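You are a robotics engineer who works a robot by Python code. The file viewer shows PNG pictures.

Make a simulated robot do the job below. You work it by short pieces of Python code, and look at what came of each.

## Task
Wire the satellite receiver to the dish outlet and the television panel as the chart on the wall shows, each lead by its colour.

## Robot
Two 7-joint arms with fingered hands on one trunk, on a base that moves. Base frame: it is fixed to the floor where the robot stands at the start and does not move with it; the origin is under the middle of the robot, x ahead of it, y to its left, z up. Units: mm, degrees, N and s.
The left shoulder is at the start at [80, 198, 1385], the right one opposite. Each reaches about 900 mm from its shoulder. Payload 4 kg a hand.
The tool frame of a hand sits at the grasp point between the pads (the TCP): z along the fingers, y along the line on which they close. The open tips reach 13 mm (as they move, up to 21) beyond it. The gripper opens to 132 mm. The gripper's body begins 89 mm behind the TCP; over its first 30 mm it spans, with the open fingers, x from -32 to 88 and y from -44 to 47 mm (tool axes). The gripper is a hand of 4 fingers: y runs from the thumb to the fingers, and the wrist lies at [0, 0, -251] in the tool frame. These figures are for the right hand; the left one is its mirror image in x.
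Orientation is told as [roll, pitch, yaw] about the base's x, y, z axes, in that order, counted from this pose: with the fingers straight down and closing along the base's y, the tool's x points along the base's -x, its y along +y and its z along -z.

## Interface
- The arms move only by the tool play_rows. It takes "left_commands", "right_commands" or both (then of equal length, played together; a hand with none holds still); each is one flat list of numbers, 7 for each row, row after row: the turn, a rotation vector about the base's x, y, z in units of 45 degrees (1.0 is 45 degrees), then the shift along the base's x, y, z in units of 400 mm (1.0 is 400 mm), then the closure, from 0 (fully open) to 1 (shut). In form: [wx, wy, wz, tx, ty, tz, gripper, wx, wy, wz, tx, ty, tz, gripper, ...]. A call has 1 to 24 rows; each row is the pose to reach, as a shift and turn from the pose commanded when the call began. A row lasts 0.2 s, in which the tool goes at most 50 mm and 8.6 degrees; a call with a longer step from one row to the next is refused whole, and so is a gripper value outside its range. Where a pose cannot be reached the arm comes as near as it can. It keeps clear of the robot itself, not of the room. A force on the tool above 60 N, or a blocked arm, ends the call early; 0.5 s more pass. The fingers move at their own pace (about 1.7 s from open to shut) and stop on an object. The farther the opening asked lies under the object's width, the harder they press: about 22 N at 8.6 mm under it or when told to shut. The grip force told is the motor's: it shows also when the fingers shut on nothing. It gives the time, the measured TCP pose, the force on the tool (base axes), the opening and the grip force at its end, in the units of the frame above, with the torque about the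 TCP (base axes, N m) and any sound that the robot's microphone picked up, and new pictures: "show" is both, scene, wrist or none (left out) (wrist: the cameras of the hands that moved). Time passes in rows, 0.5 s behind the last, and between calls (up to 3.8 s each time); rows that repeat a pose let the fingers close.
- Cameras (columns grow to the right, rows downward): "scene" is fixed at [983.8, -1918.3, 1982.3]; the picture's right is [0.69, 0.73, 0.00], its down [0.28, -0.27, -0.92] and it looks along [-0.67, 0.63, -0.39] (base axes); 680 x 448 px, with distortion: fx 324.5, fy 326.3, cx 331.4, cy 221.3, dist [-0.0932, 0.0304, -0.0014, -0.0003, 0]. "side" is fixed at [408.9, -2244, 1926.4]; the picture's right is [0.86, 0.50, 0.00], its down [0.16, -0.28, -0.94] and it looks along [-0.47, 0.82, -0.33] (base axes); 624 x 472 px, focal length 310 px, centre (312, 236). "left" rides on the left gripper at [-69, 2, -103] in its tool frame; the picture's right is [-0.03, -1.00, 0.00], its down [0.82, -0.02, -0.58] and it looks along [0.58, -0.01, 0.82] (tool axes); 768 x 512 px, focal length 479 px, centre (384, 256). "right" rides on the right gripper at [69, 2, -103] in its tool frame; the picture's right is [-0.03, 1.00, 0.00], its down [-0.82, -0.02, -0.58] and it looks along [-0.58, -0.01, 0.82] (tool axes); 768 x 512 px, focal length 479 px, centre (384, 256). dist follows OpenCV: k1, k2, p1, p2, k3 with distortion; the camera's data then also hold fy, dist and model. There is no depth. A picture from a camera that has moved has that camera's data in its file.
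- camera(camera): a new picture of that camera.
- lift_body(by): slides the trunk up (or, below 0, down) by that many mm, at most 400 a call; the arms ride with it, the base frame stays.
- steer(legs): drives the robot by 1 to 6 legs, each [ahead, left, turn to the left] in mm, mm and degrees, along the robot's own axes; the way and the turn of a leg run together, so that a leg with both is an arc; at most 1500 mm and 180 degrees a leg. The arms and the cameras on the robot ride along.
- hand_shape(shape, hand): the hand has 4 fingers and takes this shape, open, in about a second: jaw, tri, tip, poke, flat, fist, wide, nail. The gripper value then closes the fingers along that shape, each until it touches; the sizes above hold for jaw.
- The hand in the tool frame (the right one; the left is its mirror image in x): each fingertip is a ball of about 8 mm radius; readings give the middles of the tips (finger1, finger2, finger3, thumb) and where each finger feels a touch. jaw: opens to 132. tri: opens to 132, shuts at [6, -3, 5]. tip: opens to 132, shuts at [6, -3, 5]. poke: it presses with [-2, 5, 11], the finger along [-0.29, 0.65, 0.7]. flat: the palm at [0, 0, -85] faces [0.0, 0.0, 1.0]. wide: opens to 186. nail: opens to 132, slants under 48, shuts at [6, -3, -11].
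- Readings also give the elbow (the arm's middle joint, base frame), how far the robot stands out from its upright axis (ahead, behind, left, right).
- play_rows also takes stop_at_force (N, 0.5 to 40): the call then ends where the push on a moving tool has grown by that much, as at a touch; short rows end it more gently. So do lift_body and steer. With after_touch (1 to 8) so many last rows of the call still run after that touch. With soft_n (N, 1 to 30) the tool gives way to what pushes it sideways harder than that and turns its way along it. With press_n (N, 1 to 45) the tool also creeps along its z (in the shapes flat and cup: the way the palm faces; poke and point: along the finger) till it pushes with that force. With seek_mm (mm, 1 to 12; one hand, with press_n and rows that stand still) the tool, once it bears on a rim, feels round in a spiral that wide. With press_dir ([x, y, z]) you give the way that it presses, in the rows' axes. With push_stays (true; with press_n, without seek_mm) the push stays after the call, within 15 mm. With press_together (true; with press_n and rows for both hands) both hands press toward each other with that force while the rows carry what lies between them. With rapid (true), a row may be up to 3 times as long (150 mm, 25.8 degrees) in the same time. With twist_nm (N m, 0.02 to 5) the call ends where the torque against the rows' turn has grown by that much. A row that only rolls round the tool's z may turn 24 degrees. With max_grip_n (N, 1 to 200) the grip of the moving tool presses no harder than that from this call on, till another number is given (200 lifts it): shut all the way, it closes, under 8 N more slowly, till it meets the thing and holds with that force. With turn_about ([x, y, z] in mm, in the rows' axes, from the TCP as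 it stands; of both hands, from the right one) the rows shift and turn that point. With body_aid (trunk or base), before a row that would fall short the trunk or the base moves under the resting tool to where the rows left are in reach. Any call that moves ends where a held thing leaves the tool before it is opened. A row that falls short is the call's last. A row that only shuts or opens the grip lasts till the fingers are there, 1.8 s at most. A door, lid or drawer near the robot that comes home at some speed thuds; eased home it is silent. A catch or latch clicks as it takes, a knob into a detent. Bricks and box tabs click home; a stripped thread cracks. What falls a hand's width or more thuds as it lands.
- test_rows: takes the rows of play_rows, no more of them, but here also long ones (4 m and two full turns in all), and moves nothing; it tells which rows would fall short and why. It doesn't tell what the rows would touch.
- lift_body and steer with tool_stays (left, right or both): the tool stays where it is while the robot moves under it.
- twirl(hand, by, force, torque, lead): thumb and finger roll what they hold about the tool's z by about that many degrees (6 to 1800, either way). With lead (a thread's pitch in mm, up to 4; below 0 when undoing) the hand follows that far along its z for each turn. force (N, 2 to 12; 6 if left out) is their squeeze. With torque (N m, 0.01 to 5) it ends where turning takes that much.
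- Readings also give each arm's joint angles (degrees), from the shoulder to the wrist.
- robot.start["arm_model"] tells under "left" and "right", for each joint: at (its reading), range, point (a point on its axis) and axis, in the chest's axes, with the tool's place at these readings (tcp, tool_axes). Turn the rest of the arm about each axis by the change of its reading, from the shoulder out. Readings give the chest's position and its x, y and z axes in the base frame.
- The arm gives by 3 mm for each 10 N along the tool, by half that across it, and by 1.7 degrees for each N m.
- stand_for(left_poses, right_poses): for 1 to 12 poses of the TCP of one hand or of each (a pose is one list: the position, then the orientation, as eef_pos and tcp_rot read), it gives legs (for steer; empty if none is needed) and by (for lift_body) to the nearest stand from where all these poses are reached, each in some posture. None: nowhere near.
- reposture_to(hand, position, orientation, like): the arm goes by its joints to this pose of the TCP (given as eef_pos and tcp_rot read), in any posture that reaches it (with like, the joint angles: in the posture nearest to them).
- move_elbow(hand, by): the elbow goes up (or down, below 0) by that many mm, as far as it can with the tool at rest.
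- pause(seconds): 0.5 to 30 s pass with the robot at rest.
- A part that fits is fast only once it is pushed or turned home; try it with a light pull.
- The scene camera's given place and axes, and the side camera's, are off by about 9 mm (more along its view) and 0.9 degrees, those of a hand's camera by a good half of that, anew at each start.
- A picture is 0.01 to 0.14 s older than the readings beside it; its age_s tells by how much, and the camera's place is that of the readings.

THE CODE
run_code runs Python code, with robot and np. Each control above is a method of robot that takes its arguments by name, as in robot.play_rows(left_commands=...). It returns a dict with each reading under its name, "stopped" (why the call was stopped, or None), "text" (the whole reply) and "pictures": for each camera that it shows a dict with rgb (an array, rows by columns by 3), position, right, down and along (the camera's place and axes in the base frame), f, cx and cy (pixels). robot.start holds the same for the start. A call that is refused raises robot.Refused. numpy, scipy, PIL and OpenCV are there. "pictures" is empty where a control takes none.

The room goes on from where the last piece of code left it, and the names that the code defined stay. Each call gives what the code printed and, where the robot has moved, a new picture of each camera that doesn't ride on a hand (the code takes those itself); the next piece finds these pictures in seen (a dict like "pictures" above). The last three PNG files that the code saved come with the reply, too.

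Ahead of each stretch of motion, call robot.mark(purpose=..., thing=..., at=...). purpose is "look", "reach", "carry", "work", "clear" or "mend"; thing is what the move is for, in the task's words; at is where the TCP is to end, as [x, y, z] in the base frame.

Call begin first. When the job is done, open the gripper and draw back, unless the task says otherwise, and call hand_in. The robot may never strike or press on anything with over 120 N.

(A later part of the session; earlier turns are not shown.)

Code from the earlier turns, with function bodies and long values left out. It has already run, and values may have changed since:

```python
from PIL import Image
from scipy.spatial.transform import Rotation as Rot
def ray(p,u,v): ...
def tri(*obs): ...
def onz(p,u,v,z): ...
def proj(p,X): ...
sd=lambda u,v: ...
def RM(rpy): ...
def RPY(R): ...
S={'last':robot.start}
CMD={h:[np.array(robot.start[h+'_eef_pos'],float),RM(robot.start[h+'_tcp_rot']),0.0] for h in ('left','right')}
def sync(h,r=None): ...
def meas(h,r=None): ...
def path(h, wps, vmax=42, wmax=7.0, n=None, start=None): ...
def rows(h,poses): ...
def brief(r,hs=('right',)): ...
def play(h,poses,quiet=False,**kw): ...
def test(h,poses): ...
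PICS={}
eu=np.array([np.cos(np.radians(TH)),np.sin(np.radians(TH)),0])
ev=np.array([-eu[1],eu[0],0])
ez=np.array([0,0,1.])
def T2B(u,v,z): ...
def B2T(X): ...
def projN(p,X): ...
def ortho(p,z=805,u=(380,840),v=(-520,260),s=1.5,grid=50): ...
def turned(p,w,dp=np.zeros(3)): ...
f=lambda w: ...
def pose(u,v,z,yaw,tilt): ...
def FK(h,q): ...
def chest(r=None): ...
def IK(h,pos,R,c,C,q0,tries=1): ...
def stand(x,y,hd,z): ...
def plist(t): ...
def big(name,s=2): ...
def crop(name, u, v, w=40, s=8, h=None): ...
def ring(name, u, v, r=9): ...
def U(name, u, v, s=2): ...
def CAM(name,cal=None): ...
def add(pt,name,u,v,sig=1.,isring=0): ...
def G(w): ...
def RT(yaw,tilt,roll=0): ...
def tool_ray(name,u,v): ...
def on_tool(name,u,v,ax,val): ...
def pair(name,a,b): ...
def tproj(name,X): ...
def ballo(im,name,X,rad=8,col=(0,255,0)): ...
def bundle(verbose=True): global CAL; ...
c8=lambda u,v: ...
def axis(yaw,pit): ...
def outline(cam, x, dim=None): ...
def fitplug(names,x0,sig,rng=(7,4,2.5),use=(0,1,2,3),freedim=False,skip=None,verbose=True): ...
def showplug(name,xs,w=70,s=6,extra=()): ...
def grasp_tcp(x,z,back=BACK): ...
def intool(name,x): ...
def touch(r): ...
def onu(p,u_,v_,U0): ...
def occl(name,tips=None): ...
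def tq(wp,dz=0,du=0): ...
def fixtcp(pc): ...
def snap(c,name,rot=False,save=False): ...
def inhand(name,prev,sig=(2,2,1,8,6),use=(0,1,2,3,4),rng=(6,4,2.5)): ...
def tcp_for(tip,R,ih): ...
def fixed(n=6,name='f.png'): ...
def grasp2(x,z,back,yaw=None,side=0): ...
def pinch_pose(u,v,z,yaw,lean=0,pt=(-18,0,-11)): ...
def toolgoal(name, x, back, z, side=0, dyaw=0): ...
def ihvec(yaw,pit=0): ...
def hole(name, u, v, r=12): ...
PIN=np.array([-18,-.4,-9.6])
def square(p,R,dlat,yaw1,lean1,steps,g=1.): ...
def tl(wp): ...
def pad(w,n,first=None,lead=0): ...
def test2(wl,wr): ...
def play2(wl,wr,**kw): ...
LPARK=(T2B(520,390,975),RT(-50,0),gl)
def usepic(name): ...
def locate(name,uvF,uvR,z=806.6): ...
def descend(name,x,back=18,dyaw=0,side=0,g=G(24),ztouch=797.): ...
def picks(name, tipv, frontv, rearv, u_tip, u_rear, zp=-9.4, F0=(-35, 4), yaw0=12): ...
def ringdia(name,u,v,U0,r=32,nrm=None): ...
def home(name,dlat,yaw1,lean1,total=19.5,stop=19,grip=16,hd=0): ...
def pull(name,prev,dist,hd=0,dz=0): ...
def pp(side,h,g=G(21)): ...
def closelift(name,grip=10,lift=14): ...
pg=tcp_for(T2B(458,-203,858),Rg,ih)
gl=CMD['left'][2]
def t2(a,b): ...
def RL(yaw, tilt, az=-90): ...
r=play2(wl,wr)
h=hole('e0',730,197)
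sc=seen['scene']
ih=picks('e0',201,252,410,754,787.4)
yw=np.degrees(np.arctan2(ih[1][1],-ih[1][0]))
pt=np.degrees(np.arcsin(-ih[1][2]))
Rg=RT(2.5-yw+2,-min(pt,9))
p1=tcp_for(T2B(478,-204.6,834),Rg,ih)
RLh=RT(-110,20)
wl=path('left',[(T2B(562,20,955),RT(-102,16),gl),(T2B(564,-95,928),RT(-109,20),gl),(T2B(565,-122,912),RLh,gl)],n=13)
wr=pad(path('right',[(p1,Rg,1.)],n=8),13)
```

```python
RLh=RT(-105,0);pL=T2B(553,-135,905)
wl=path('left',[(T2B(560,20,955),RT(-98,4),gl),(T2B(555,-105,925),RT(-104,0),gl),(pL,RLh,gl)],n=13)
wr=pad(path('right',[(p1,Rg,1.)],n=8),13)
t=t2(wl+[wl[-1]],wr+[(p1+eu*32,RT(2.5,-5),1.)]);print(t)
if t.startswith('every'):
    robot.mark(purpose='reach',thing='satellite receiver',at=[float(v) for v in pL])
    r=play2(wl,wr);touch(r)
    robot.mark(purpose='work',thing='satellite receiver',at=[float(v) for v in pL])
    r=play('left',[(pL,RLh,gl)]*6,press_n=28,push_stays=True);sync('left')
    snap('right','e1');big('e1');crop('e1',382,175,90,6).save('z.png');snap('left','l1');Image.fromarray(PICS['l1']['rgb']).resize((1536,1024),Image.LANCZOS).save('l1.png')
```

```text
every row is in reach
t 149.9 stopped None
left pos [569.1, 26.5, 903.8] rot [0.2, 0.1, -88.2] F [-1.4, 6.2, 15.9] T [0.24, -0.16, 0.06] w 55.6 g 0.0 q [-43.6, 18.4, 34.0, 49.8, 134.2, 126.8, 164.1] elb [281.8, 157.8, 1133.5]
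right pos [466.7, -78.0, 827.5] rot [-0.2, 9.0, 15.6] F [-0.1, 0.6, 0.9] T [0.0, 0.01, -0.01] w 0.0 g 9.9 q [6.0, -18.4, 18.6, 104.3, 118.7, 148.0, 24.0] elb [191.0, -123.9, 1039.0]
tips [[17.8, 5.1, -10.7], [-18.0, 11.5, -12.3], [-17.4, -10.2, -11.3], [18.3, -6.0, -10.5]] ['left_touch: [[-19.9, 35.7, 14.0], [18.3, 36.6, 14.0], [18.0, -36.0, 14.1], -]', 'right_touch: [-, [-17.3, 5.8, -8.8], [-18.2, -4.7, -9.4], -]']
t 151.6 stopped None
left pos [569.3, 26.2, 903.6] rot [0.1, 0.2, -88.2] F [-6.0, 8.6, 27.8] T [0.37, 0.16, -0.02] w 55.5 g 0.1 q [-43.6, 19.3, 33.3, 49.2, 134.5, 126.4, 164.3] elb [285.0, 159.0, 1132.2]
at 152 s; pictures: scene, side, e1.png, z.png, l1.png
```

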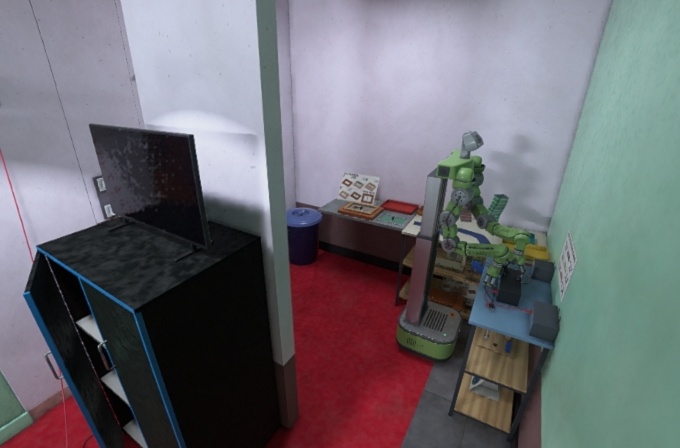

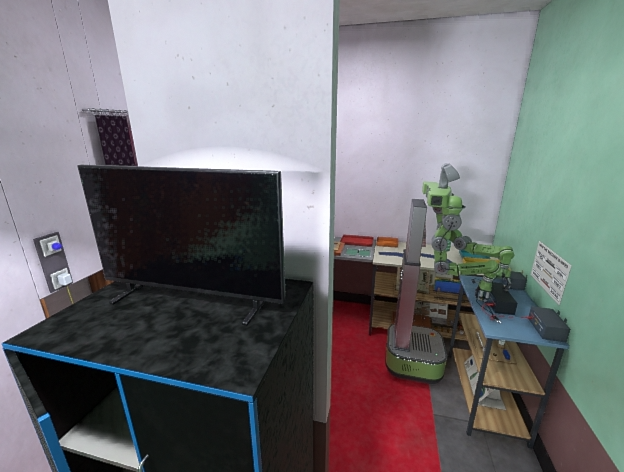

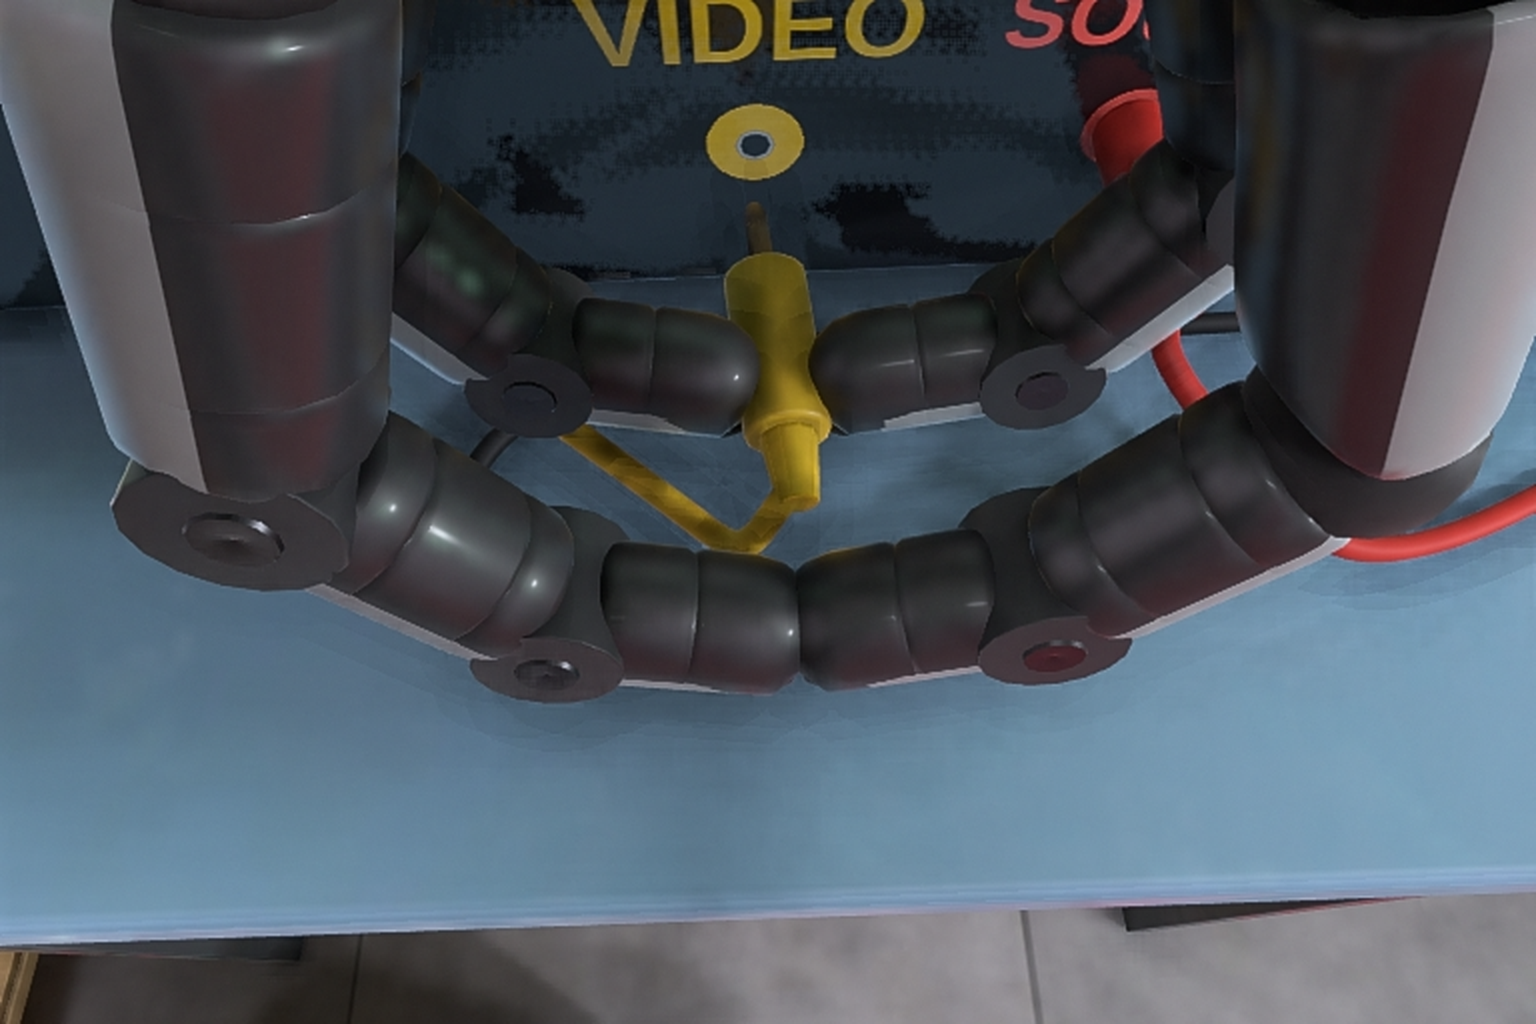

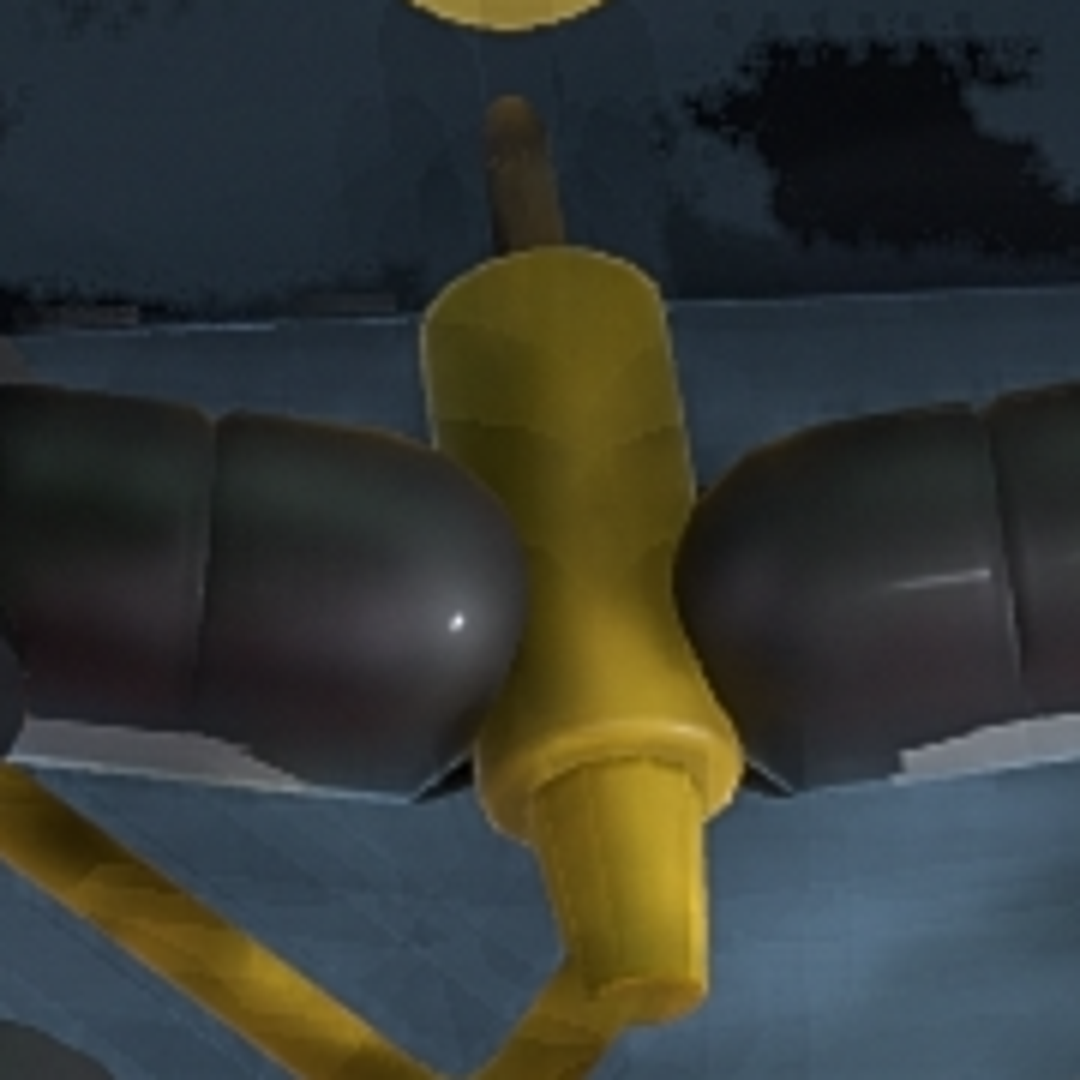

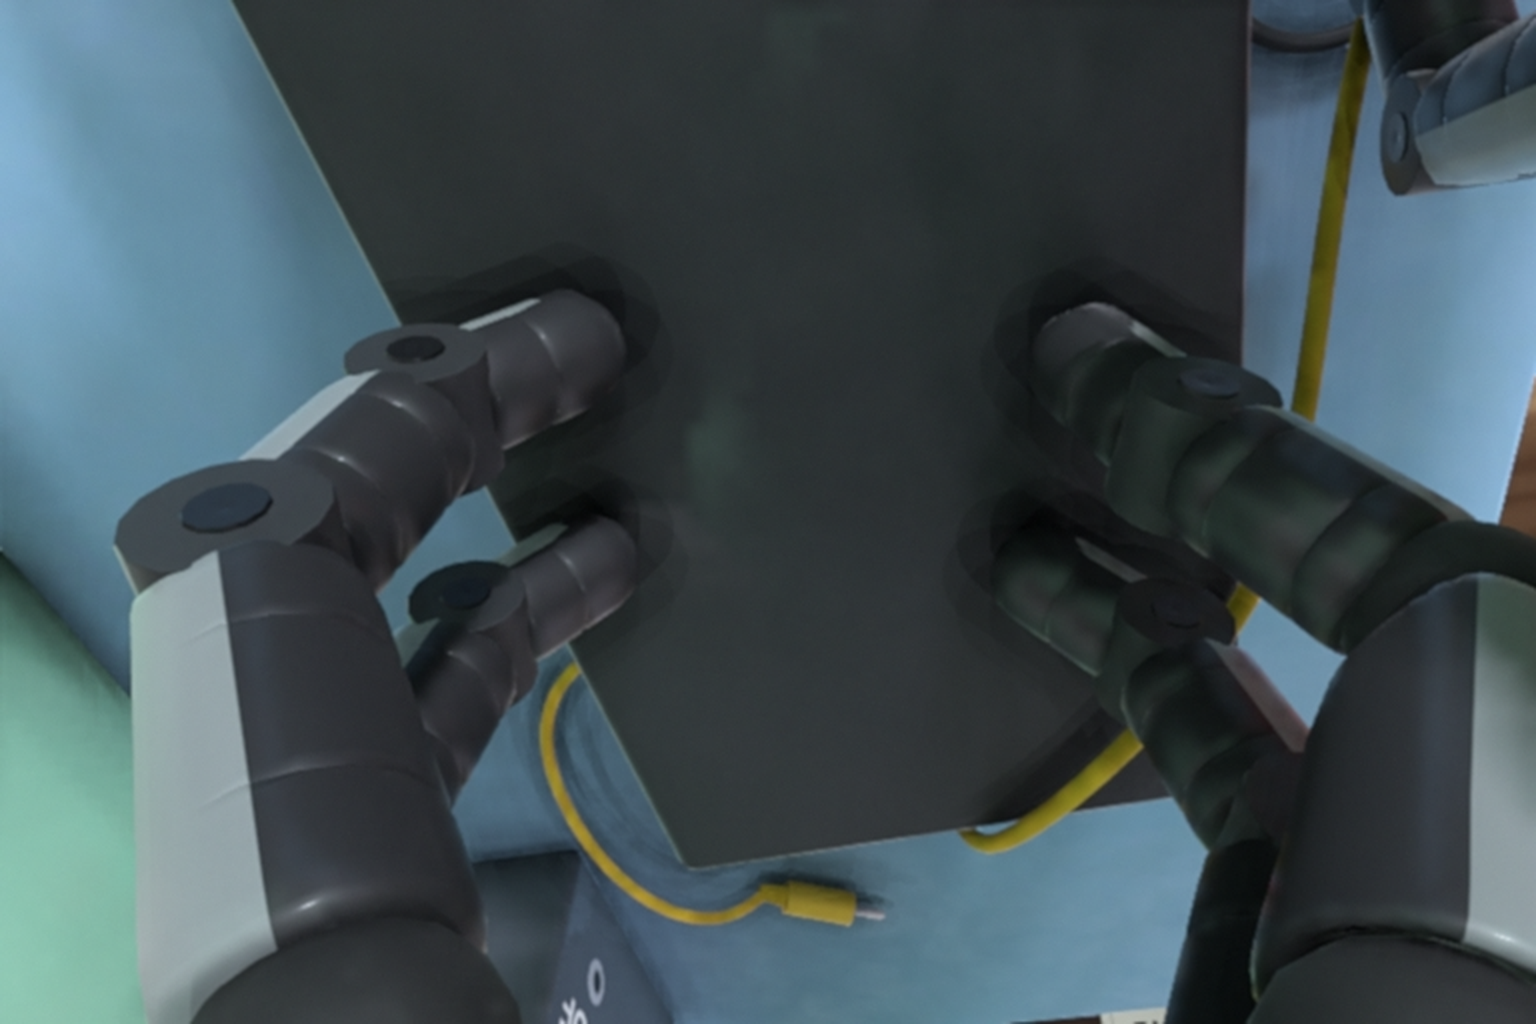

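```python
h=hole('e1',755,144);print(h)
for U0 in (488,490,492): print(U0,ringdia('e1',h[0],h[1],U0),B2T(onu(*U('e1',h[0],h[1]),U0)))
print('bottom edge',B2T(onz(*U('e1',20,308),801)),B2T(onz(*U('e1',900,267),801)))
ih=picks('e1',202,252,410,754,787.4)
p,R=PICS['e1']['tcp'];print('tip',B2T(p+R@(ih[0]+ih[1]*14)),'dir',B2T(R@ih[1]))
```

```text
(755.1948699951172, 145.24504280090332, array([11.3, 14.5]))
488 (array([-205.2,  836.5,    7.5]), np.float64(371.6987989126096)) [ 488.  -205.2  836.3]
490 (array([-205.2,  834.6,    7.6]), np.float64(371.6987989126096)) [ 490.  -205.2  834.4]
492 (array([-205.3,  832.8,    7.7]), np.float64(371.6987989126096)) [ 492.  -205.3  832.6]
bottom edge [488.4 -69.8 801. ] [ 493.5 -232.9  801. ]
picks F [-35.9   2.3 -12.3] yaw,pitch [5.3 9.2] res [ 0.3 -0.5  0.2 -0.   0. ] tip [-49.6   3.6 -14.5]
tip [ 477.1 -204.7  834.7] dir [1.  0.1 0. ]
at 152 s; pictures: none, as the robot has not moved
```

```python
usepic('e1');p,R,_=CMD['right'];tip=p+R@(ih[0]+ih[1]*14)
H=T2B(491,-205.2,833.4);a=axis(2.5,0)
w=[(p+(H+a*s-tip),R,1.) for s in (-9,-5,-2.5,-1,0,1,2,3,4)]
robot.mark(purpose='work',thing='yellow lead',at=[float(v) for v in w[-1][0]+a*14])
r=play('right',w,stop_at_force=4.5);touch(r);print('F table',B2T(np.array(r['right_ft_force'])))
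snap('right','e2');crop('e2',390,160,80,6).save('z.png')
p,R=PICS['e2']['tcp'];print('tip',B2T(p+R@(ih[0]+ih[1]*14)))
```

```text
t 153.6 stopped None
right pos [482.4, -74.3, 825.7] rot [-0.3, 9.0, 15.6] F [-1.8, -0.8, 0.6] T [0.01, 0.0, -0.03] w 0.0 g 10.0 q [5.7, -14.9, 18.2, 101.1, 119.0, 147.7, 24.6] elb [207.3, -122.1, 1037.0]
tips [[17.8, 5.1, -10.7], [-18.0, 11.5, -12.3], [-17.4, -10.2, -11.3], [18.3, -6.0, -10.5]] ['left_still pressing with: 28', 'left_touch: [[-21.2, 35.8, 13.8], [17.0, 37.5, 14.3], [18.3, -36.4, 13.6], -]', 'right_touch: [-, [-18.2, 6.1, -8.7], [-17.1, -4.8, -9.2], -]']
F table [-2.  -0.3  0.6]
tip [ 493.8 -204.2  833. ]
at 154 s; pictures: scene, side, z.png
```

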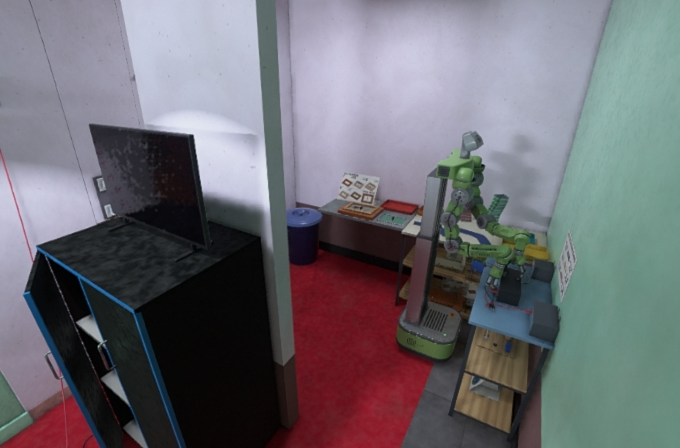

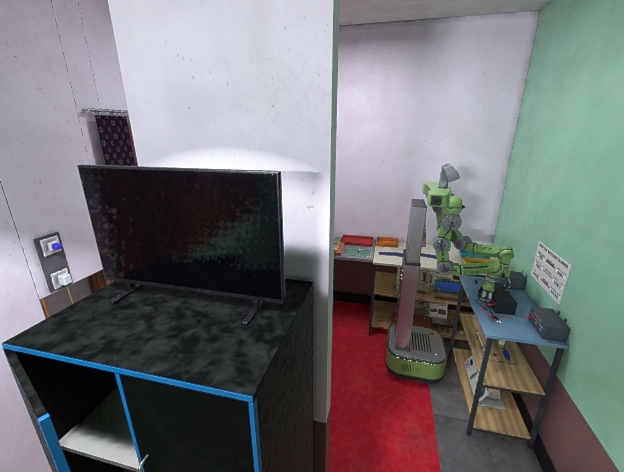

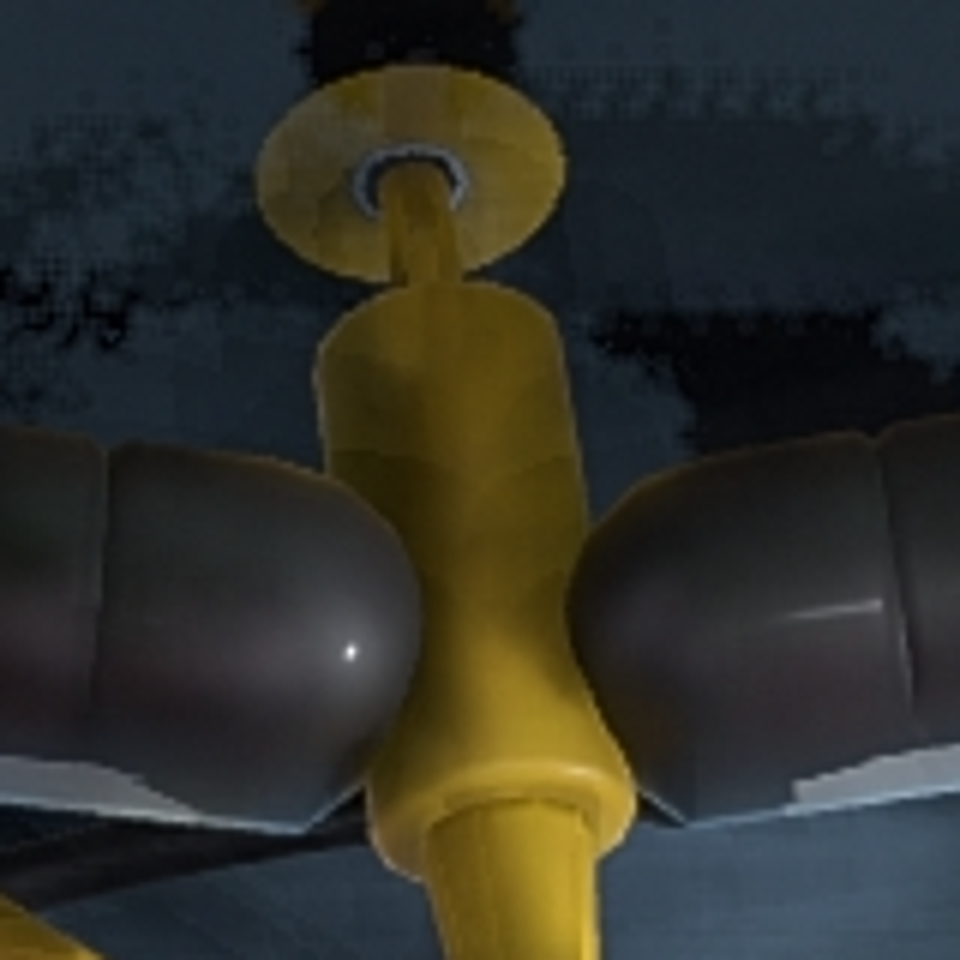

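```python
p,R=PICS['e2']['tcp'];pc=B2T(p+R@PIN);print(pc,B2T(CMD['right'][0]),B2T(p))
dv=(-204.9-(491-pc[0])*np.tan(np.radians(2.5)))-pc[1];print(dv)
r=home('e3',ev*dv+ez*.4,2.0,6,total=23,stop=27,grip=20,hd=2.5);print([l for l in r['text'].split('\n') if 'heard' in l])
```

```text
[ 461.7 -207.8  833. ] [ 443.7 -208.   826.6] [ 442.5 -207.2  826.3]
1.6496171275963718
t 157.5 stopped None
right pos [495.5, -68.5, 824.4] rot [0.3, 6.0, 18.0] F [-20.0, -7.4, 3.4] T [0.12, -0.38, -0.07] w 0.0 g 19.7 q [5.6, -13.1, 16.1, 101.6, 123.9, 142.4, 26.8] elb [213.8, -122.1, 1032.3]
tips [[17.8, 5.1, -10.7], [-17.6, 9.9, -12.1], [-17.4, -10.6, -12.6], [18.1, -5.7, -9.8]] ['left_still pressing with: 28', 'left_touch: [[-19.5, 40.9, 13.9], [17.0, 37.0, 14.3], [16.8, -35.8, 13.5], [-19.3, -40.0, 13.8]]', 'right_touch: [-, [-16.5, 5.2, -10.7], [-17.3, -5.3, -10.6], -]', 'heard: snap']
F table [-21.3  -1.5   3.4]
['heard: snap']
at 158 s; pictures: scene, side, e3.png, z.png
```

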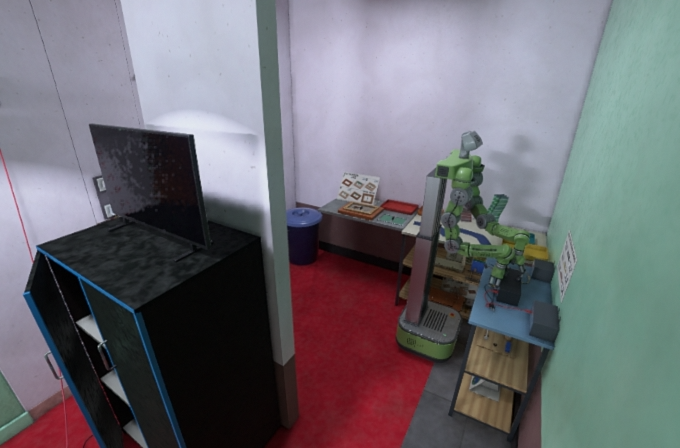

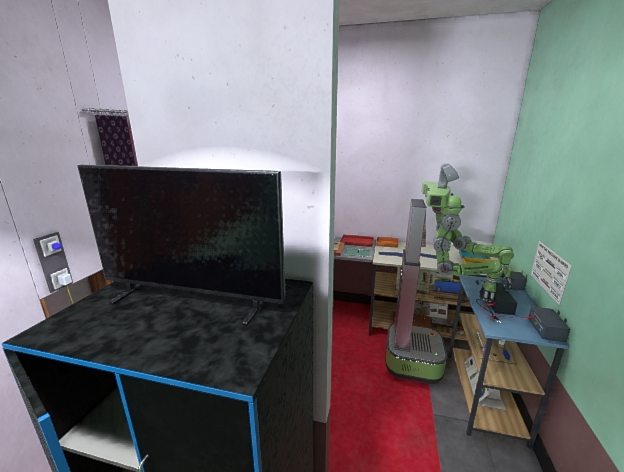

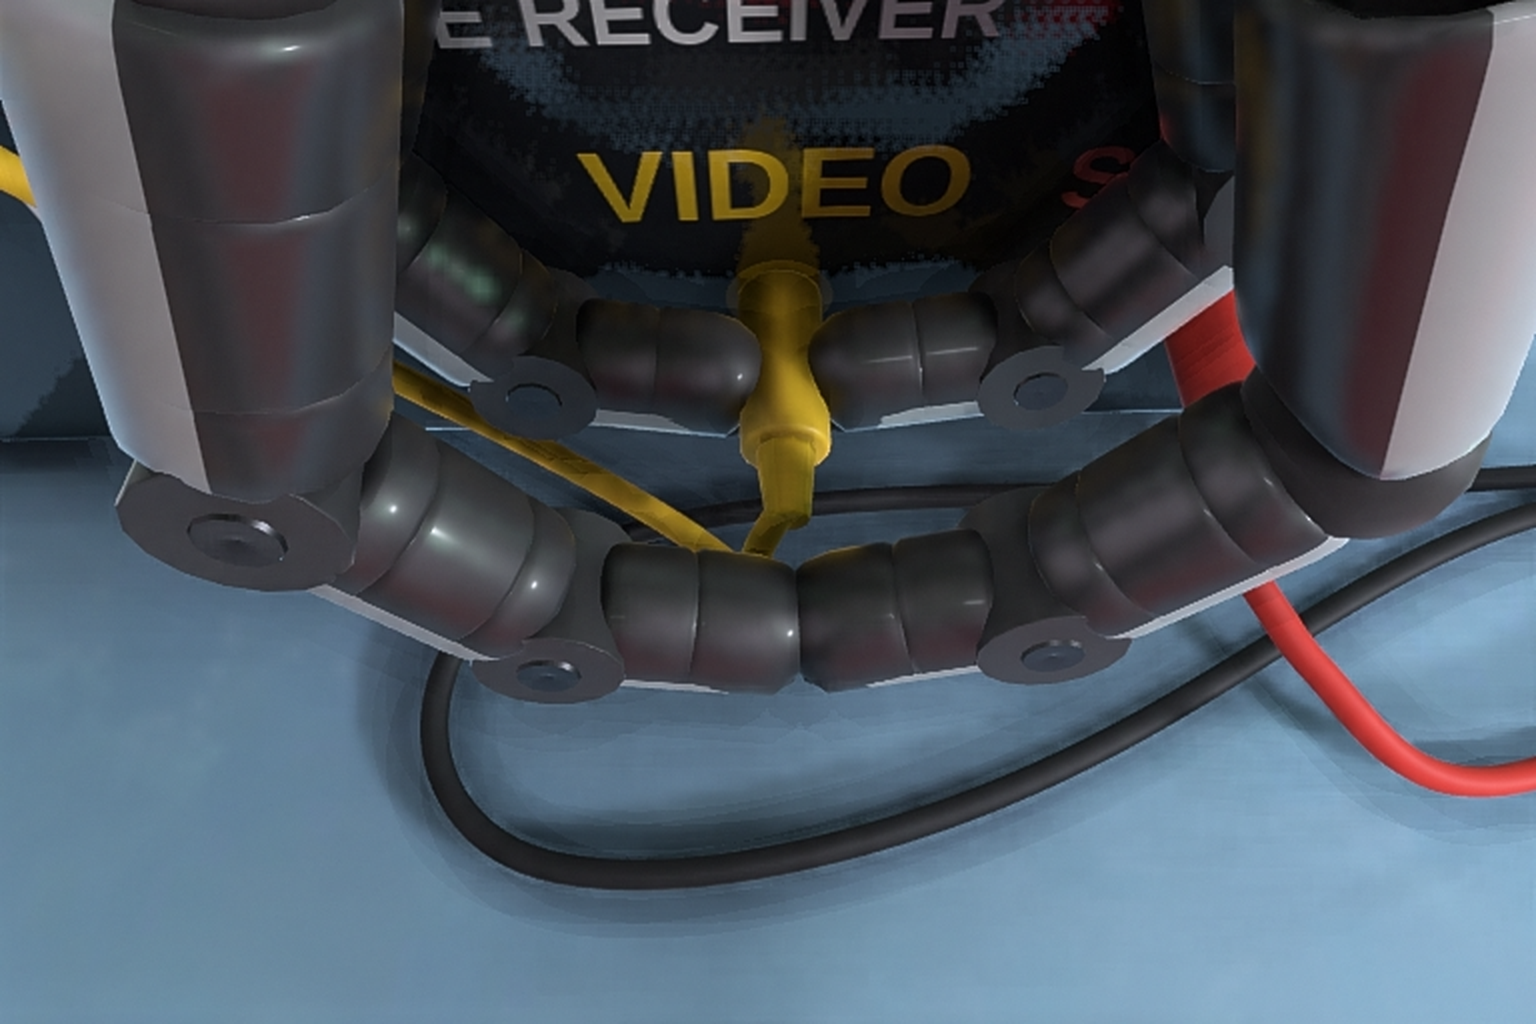

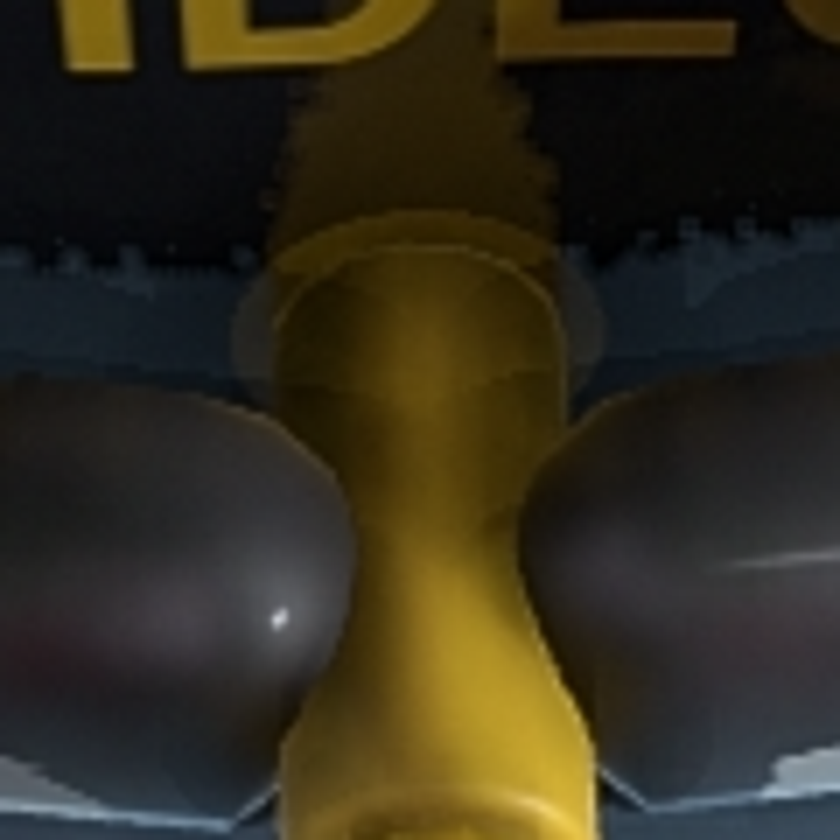

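```python
print(B2T(CMD['right'][0]),B2T(np.array(S['last']['right_eef_pos'])))
r=pull('e4','e3',10.3,hd=2.5,dz=.3)
```

```text
[ 466.  -206.3  826.1] [ 456.  -205.6  824.4]
t 159.2 stopped None
right pos [494.0, -69.7, 826.1] rot [0.1, 6.1, 18.4] F [2.6, 0.1, 0.6] T [0.01, -0.04, -0.03] w 0.0 g 19.8 q [5.5, -14.2, 16.6, 102.5, 123.2, 142.9, 26.0] elb [206.4, -121.1, 1035.0]
tips [[17.8, 5.1, -10.7], [-17.6, 9.9, -12.1], [-17.4, -10.6, -12.6], [18.1, -5.7, -9.8]] ['left_mean force: [-2.61, 7.46, 29.14]', 'left_still pressing with: 28', 'left_touch: [[-18.9, 37.5, 13.6], [19.4, 35.6, 14.5], [17.8, -38.0, 14.2], -]', 'right_mean force: [0.46, -1.08, 0.75]', 'right_touch: [-, [-16.7, 5.9, -10.2], [-18.0, -5.2, -9.6], -]']
F table [ 2.5 -0.6  0.6]
at 159 s; pictures: scene, side, z.png
```

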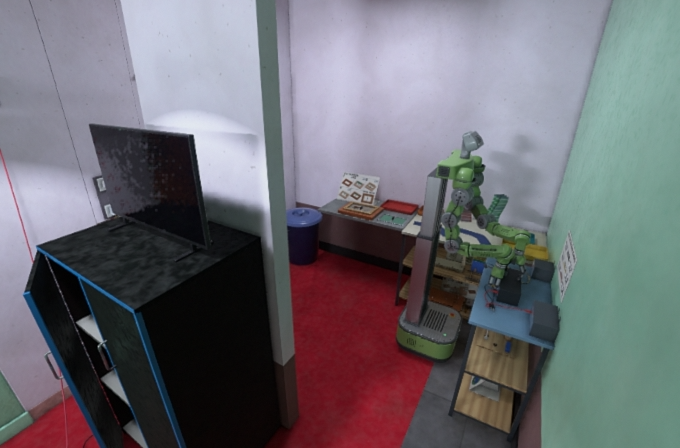

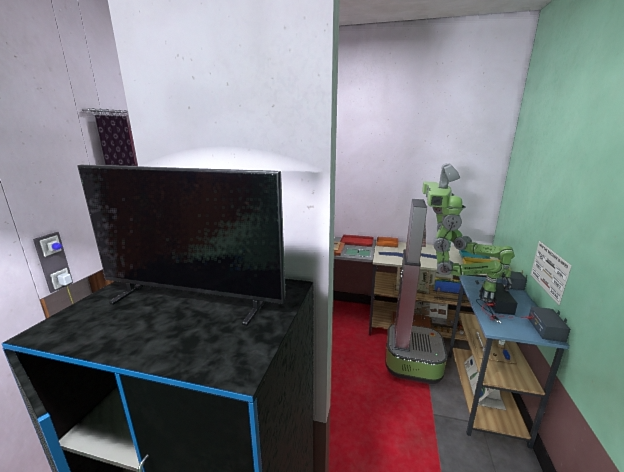

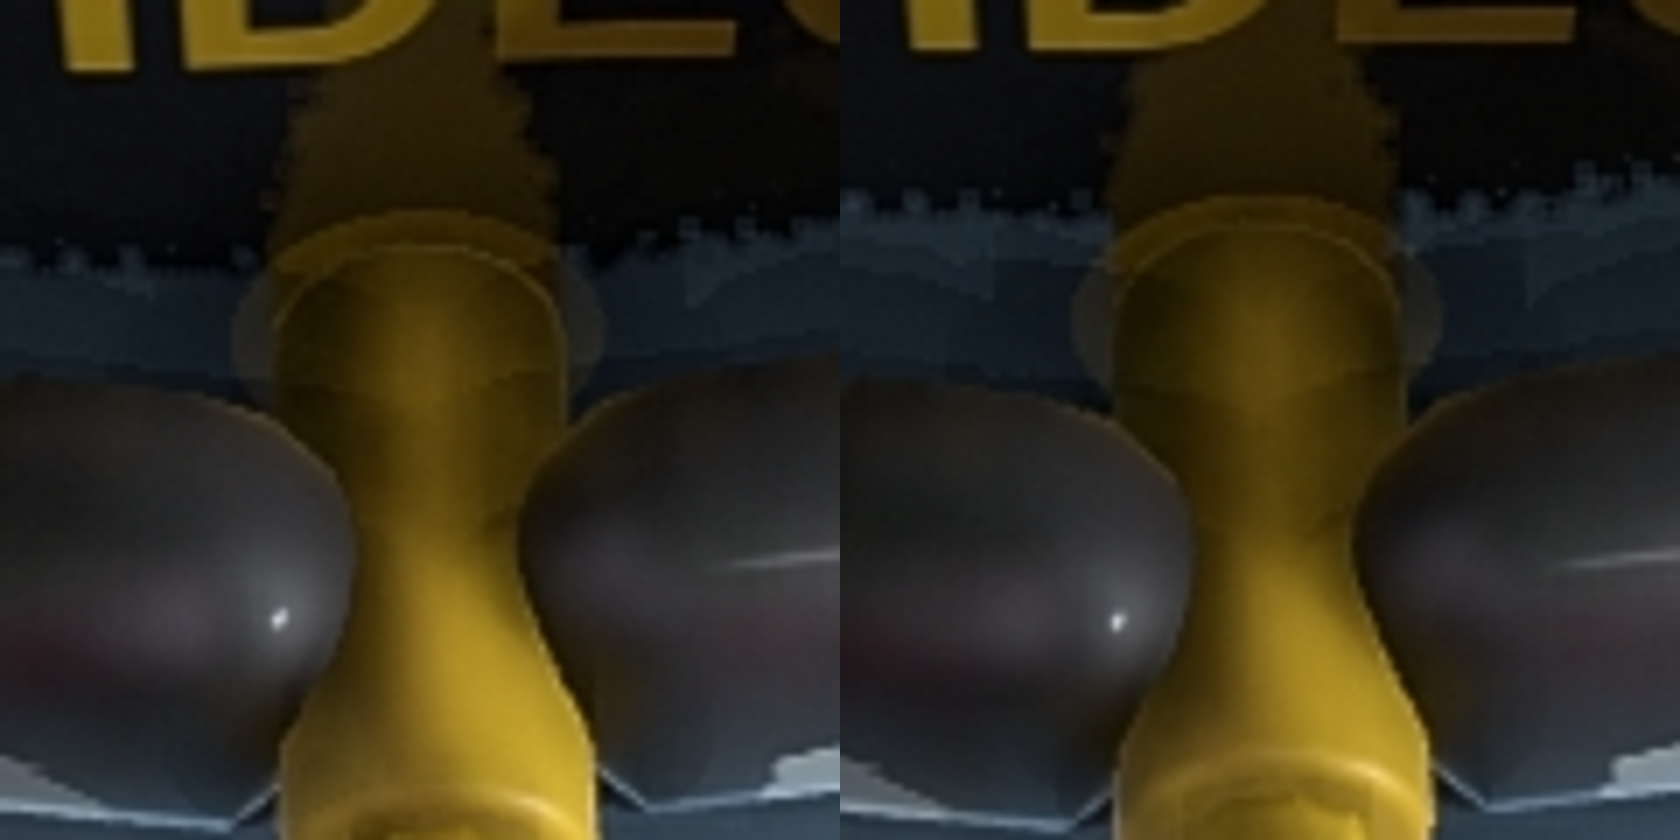

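```python
snap('left','l2');pl=PICS['l2']
Image.fromarray(pl['rgb']).crop((250,320,530,512)).resize((1400,960),Image.LANCZOS).save('z.png')
for n,q in dict(tip=(886,914),front=(853,908),rear=(785,898),relief=(760,893),c1=(700,918),c2=(620,880),c3=(560,800),c4=(548,720),c5=(578,668)).items(): print(n,B2T(onz(PICS['l1'],q[0]/2,q[1]/2,806.6 if n[0]!='c' else 803)))
print('recv BL',B2T(onz(PICS['l1'],690/2,866/2,890)),'FL',B2T(onz(PICS['l1'],1175/2,796/2,890)),'outlet corner top',B2T(onz(PICS['l1'],580/2,850/2,801)))
print('cord on top',B2T(onz(PICS['l1'],990/2,848/2,893)),B2T(onz(PICS['l1'],1140/2,740/2,893)))
print(robot.start['arm_model']['right'])
```

```text
tip [569.  122.7 806.6]
front [580.2 116.2 806.6]
rear [603.  104.4 806.6]
relief [611.1  99.4 806.6]
c1 [638.2 115.3 803. ]
c2 [659.9  85.5 803. ]
c3 [665.2  37.8 803. ]
c4 [655.2   0.3 803. ]
c5 [638.4 -18.9 803. ]
recv BL [592.2 -38.6 890. ] FL [495.7 -39.1 890. ] outlet corner top [669.2  68.  801. ]
cord on top [531.8 -35.1 893. ] [502.9 -60.6 893. ]
{'at': [39.14, 63.95, -6.99, 47.88, 131.49, 132.35, 2.31], 'range': [[-107.0, 107.0], [-66.0, 124.0], [-26.0, 95.0], [2.0, 147.0], [-164.0, 164.0], [-164.0, 164.0], [-172.0, 172.0]], 'point': [[76.5, -196.6, 96.5], [76.8, -196.7, -3.6], [194.0, -291.9, -77.0], [318.5, -393.3, -138.0], [398.9, -458.7, -147.6], [554.3, -585.2, -94.1], [554.6, -585.3, -164.1]], 'axis': [[0.0023, -0.0006, -1.0], [-0.6313, -0.7756, -0.001], [-0.6313, -0.7756, -0.001], [-0.6313, -0.7756, -0.001], [0.7491, -0.6101, 0.2581], [0.8671, 0.0345, -0.497], [0.0037, -0.0007, -1.0]], 'slides': [False, False, False, False, False, False, False], 'tcp': [555.3, -585.4, -345.4], 'tool_axes': [[-1.0, 0.0001, -0.0037], [0.0001, 1.0, -0.0007], [0.0037, -0.0007, -1.0]]}
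at 159 s; pictures: z.png
```

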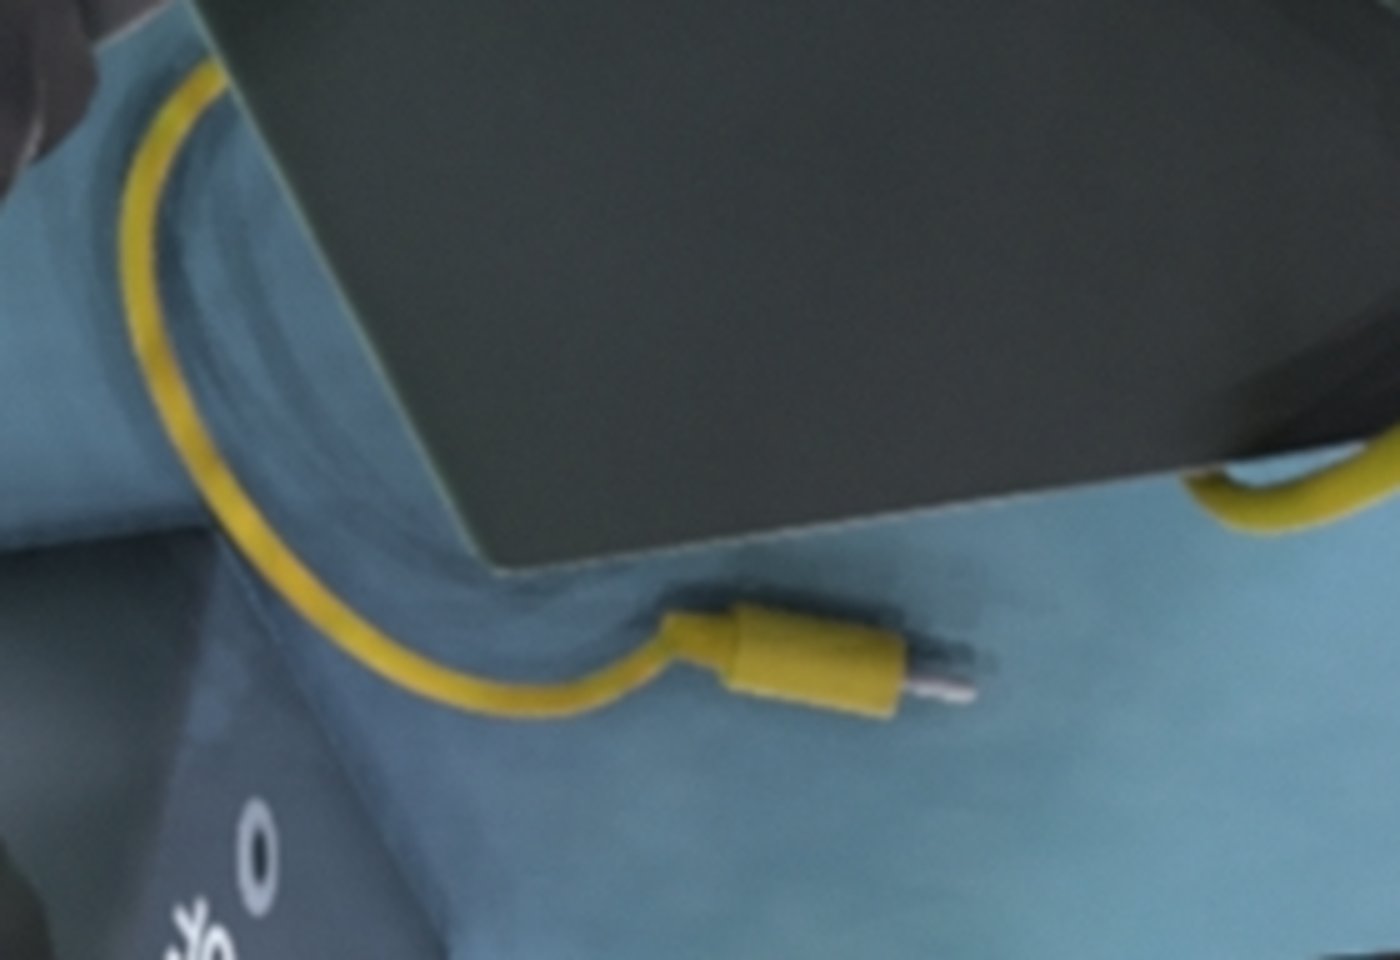

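```python
print(LPARK)
p,R,_=CMD['right'];g=G(22)
pc=np.array([590,116])-18*np.array([np.cos(np.radians(152)),np.sin(np.radians(152))])
pgr,Rgr=pinch_pose(pc[0],pc[1],808.3,160,10);print(B2T(pgr))
phov=pgr+ez*48-eu*8
wr=path('right',[(p+ez*30-eu*4,RT(4,-4),g),(T2B(462,-180,915),RT(30,-2),g),(T2B(540,-50,935),RT(90,-4),g),(T2B(600,70,905),RT(145,-9),g),(phov,Rgr,g)],n=24,start=(p,R,g),wmax=8)
pl_,Rl_,_=CMD['left']
wl=pad(path('left',[(pl_+ez*28,Rl_,gl),(T2B(562,-20,948),RT(-100,0),gl),(T2B(570,200,965),RT(-75,0),gl),(LPARK[0],LPARK[1],gl)],n=16),24)
print(t2(wl,wr))
print(t2(wl[1::2]+[wl[-1]],wr[1::2]+[(pgr,Rgr,g)]))
def steps(w,h):
    pts=[tuple(CMD[h])]+list(w)
    return max(np.linalg.norm(b[0]-a[0]) for a,b in zip(pts,pts[1:])),max(np.degrees(Rot.from_matrix(b[1]@a[1].T).magnitude()) for a,b in zip(pts,pts[1:]))
print(steps(wl,'left'),steps(wr,'right'))
for q,R_,g_ in wr: print(np.round(B2T(q)),end=' ')
```

```text
(array([388.7, 521. , 975. ]), array([[-0.8,  0.6,  0. ],
       [ 0.6,  0.8,  0. ],
       [ 0. ,  0. , -1. ]]), np.float64(0.5757575757575757))
[624.3 100.8 800.6]
every row is in reach
every row is in reach
(np.float64(39.068812335172936), np.float64(4.964948354755584)) (np.float64(29.60005220513199), np.float64(7.237179459311369))
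[ 454. -207.  841.] [ 453. -204.  863.] [ 456. -196.  879.] [ 459. -189.  895.] [ 461. -181.  912.] [ 470. -167.  917.] [ 479. -152.  919.] [ 488. -136.  922.] [ 498. -120.  924.] [ 507. -105.  927.] [517. -89. 929.] [526. -73. 931.] [535. -58. 934.] [544. -42. 933.] [552. -26. 929.] [560. -11. 925.] [568.   5. 921.] [575.  21. 917.] [583.  37. 913.] [591.  52. 909.] [599.  68. 905.] [607.  83. 881.] [613.  95. 859.] [616. 101. 849.]
at 159 s; pictures: scene, side
```

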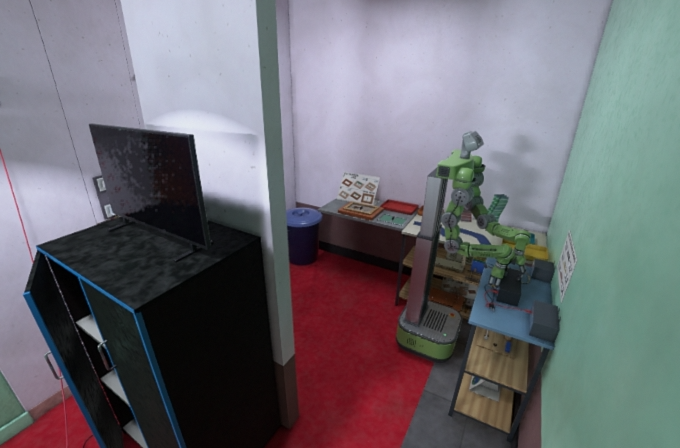

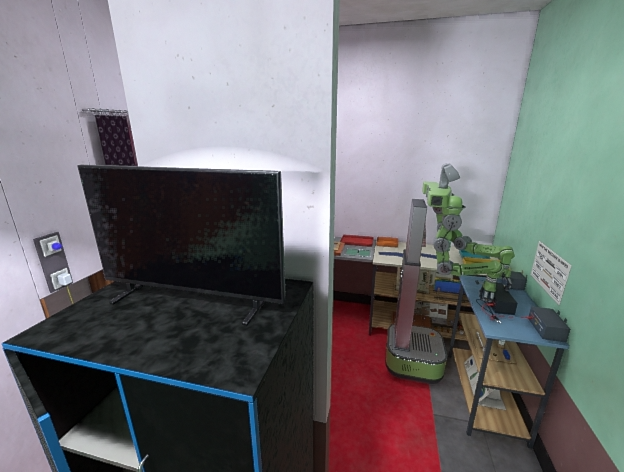

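```python
wr=path('right',[(p+ez*52-eu*7,RT(5,-3),g),(T2B(458,-180,917),RT(28,-2),g),(T2B(540,-50,935),RT(90,-4),g),(T2B(600,70,905),RT(145,-9),g),(phov,Rgr,g)],n=24,start=(p,R,g),wmax=8)
print(steps(wr,'right'),t2(wl,wr))
robot.mark(purpose='clear',thing='yellow lead',at=[float(v) for v in p])
r=play('right',[(p,R,g)])
robot.mark(purpose='reach',thing='yellow lead',at=[float(v) for v in pgr])
r=play2(wl,wr);touch(r)
snap('right','g0');big('g0');fixed()
```

```text
(np.float64(30.99128106753196), np.float64(7.378876444650491)) every row is in reach
t 161.5 stopped None
right pos [493.9, -68.4, 825.0] rot [0.0, 6.2, 18.6] F [-0.4, -0.1, 1.7] T [0.02, -0.03, -0.01] w 22.0 g 0.1 q [5.4, -14.1, 16.5, 102.4, 123.3, 142.7, 26.1] elb [206.4, -121.1, 1035.0]
t 167.4 stopped None
left pos [386.7, 521.5, 961.5] rot [-0.5, -0.3, -34.0] F [-0.6, -0.3, 0.6] T [0.01, 0.0, 0.0] w 55.6 g 0.1 q [27.5, -22.2, 69.4, 67.5, 117.6, 151.7, 129.5] elb [157.0, 318.8, 1123.7]
right pos [561.6, 270.8, 847.6] rot [0.3, 10.1, 176.1] F [-0.3, -0.6, 0.0] T [0.01, -0.03, 0.0] w 22.0 g 0.0 q [-36.9, 15.8, 25.0, 55.7, 135.3, 110.2, -69.2] elb [318.2, 23.4, 1104.6]
tips [[17.7, 19.0, -11.4], [-17.9, 19.0, -10.9], [-18.4, -19.0, -10.4], [18.1, -18.7, -9.6]] []
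at 167 s; pictures: scene, side, g0.png, f.png
```

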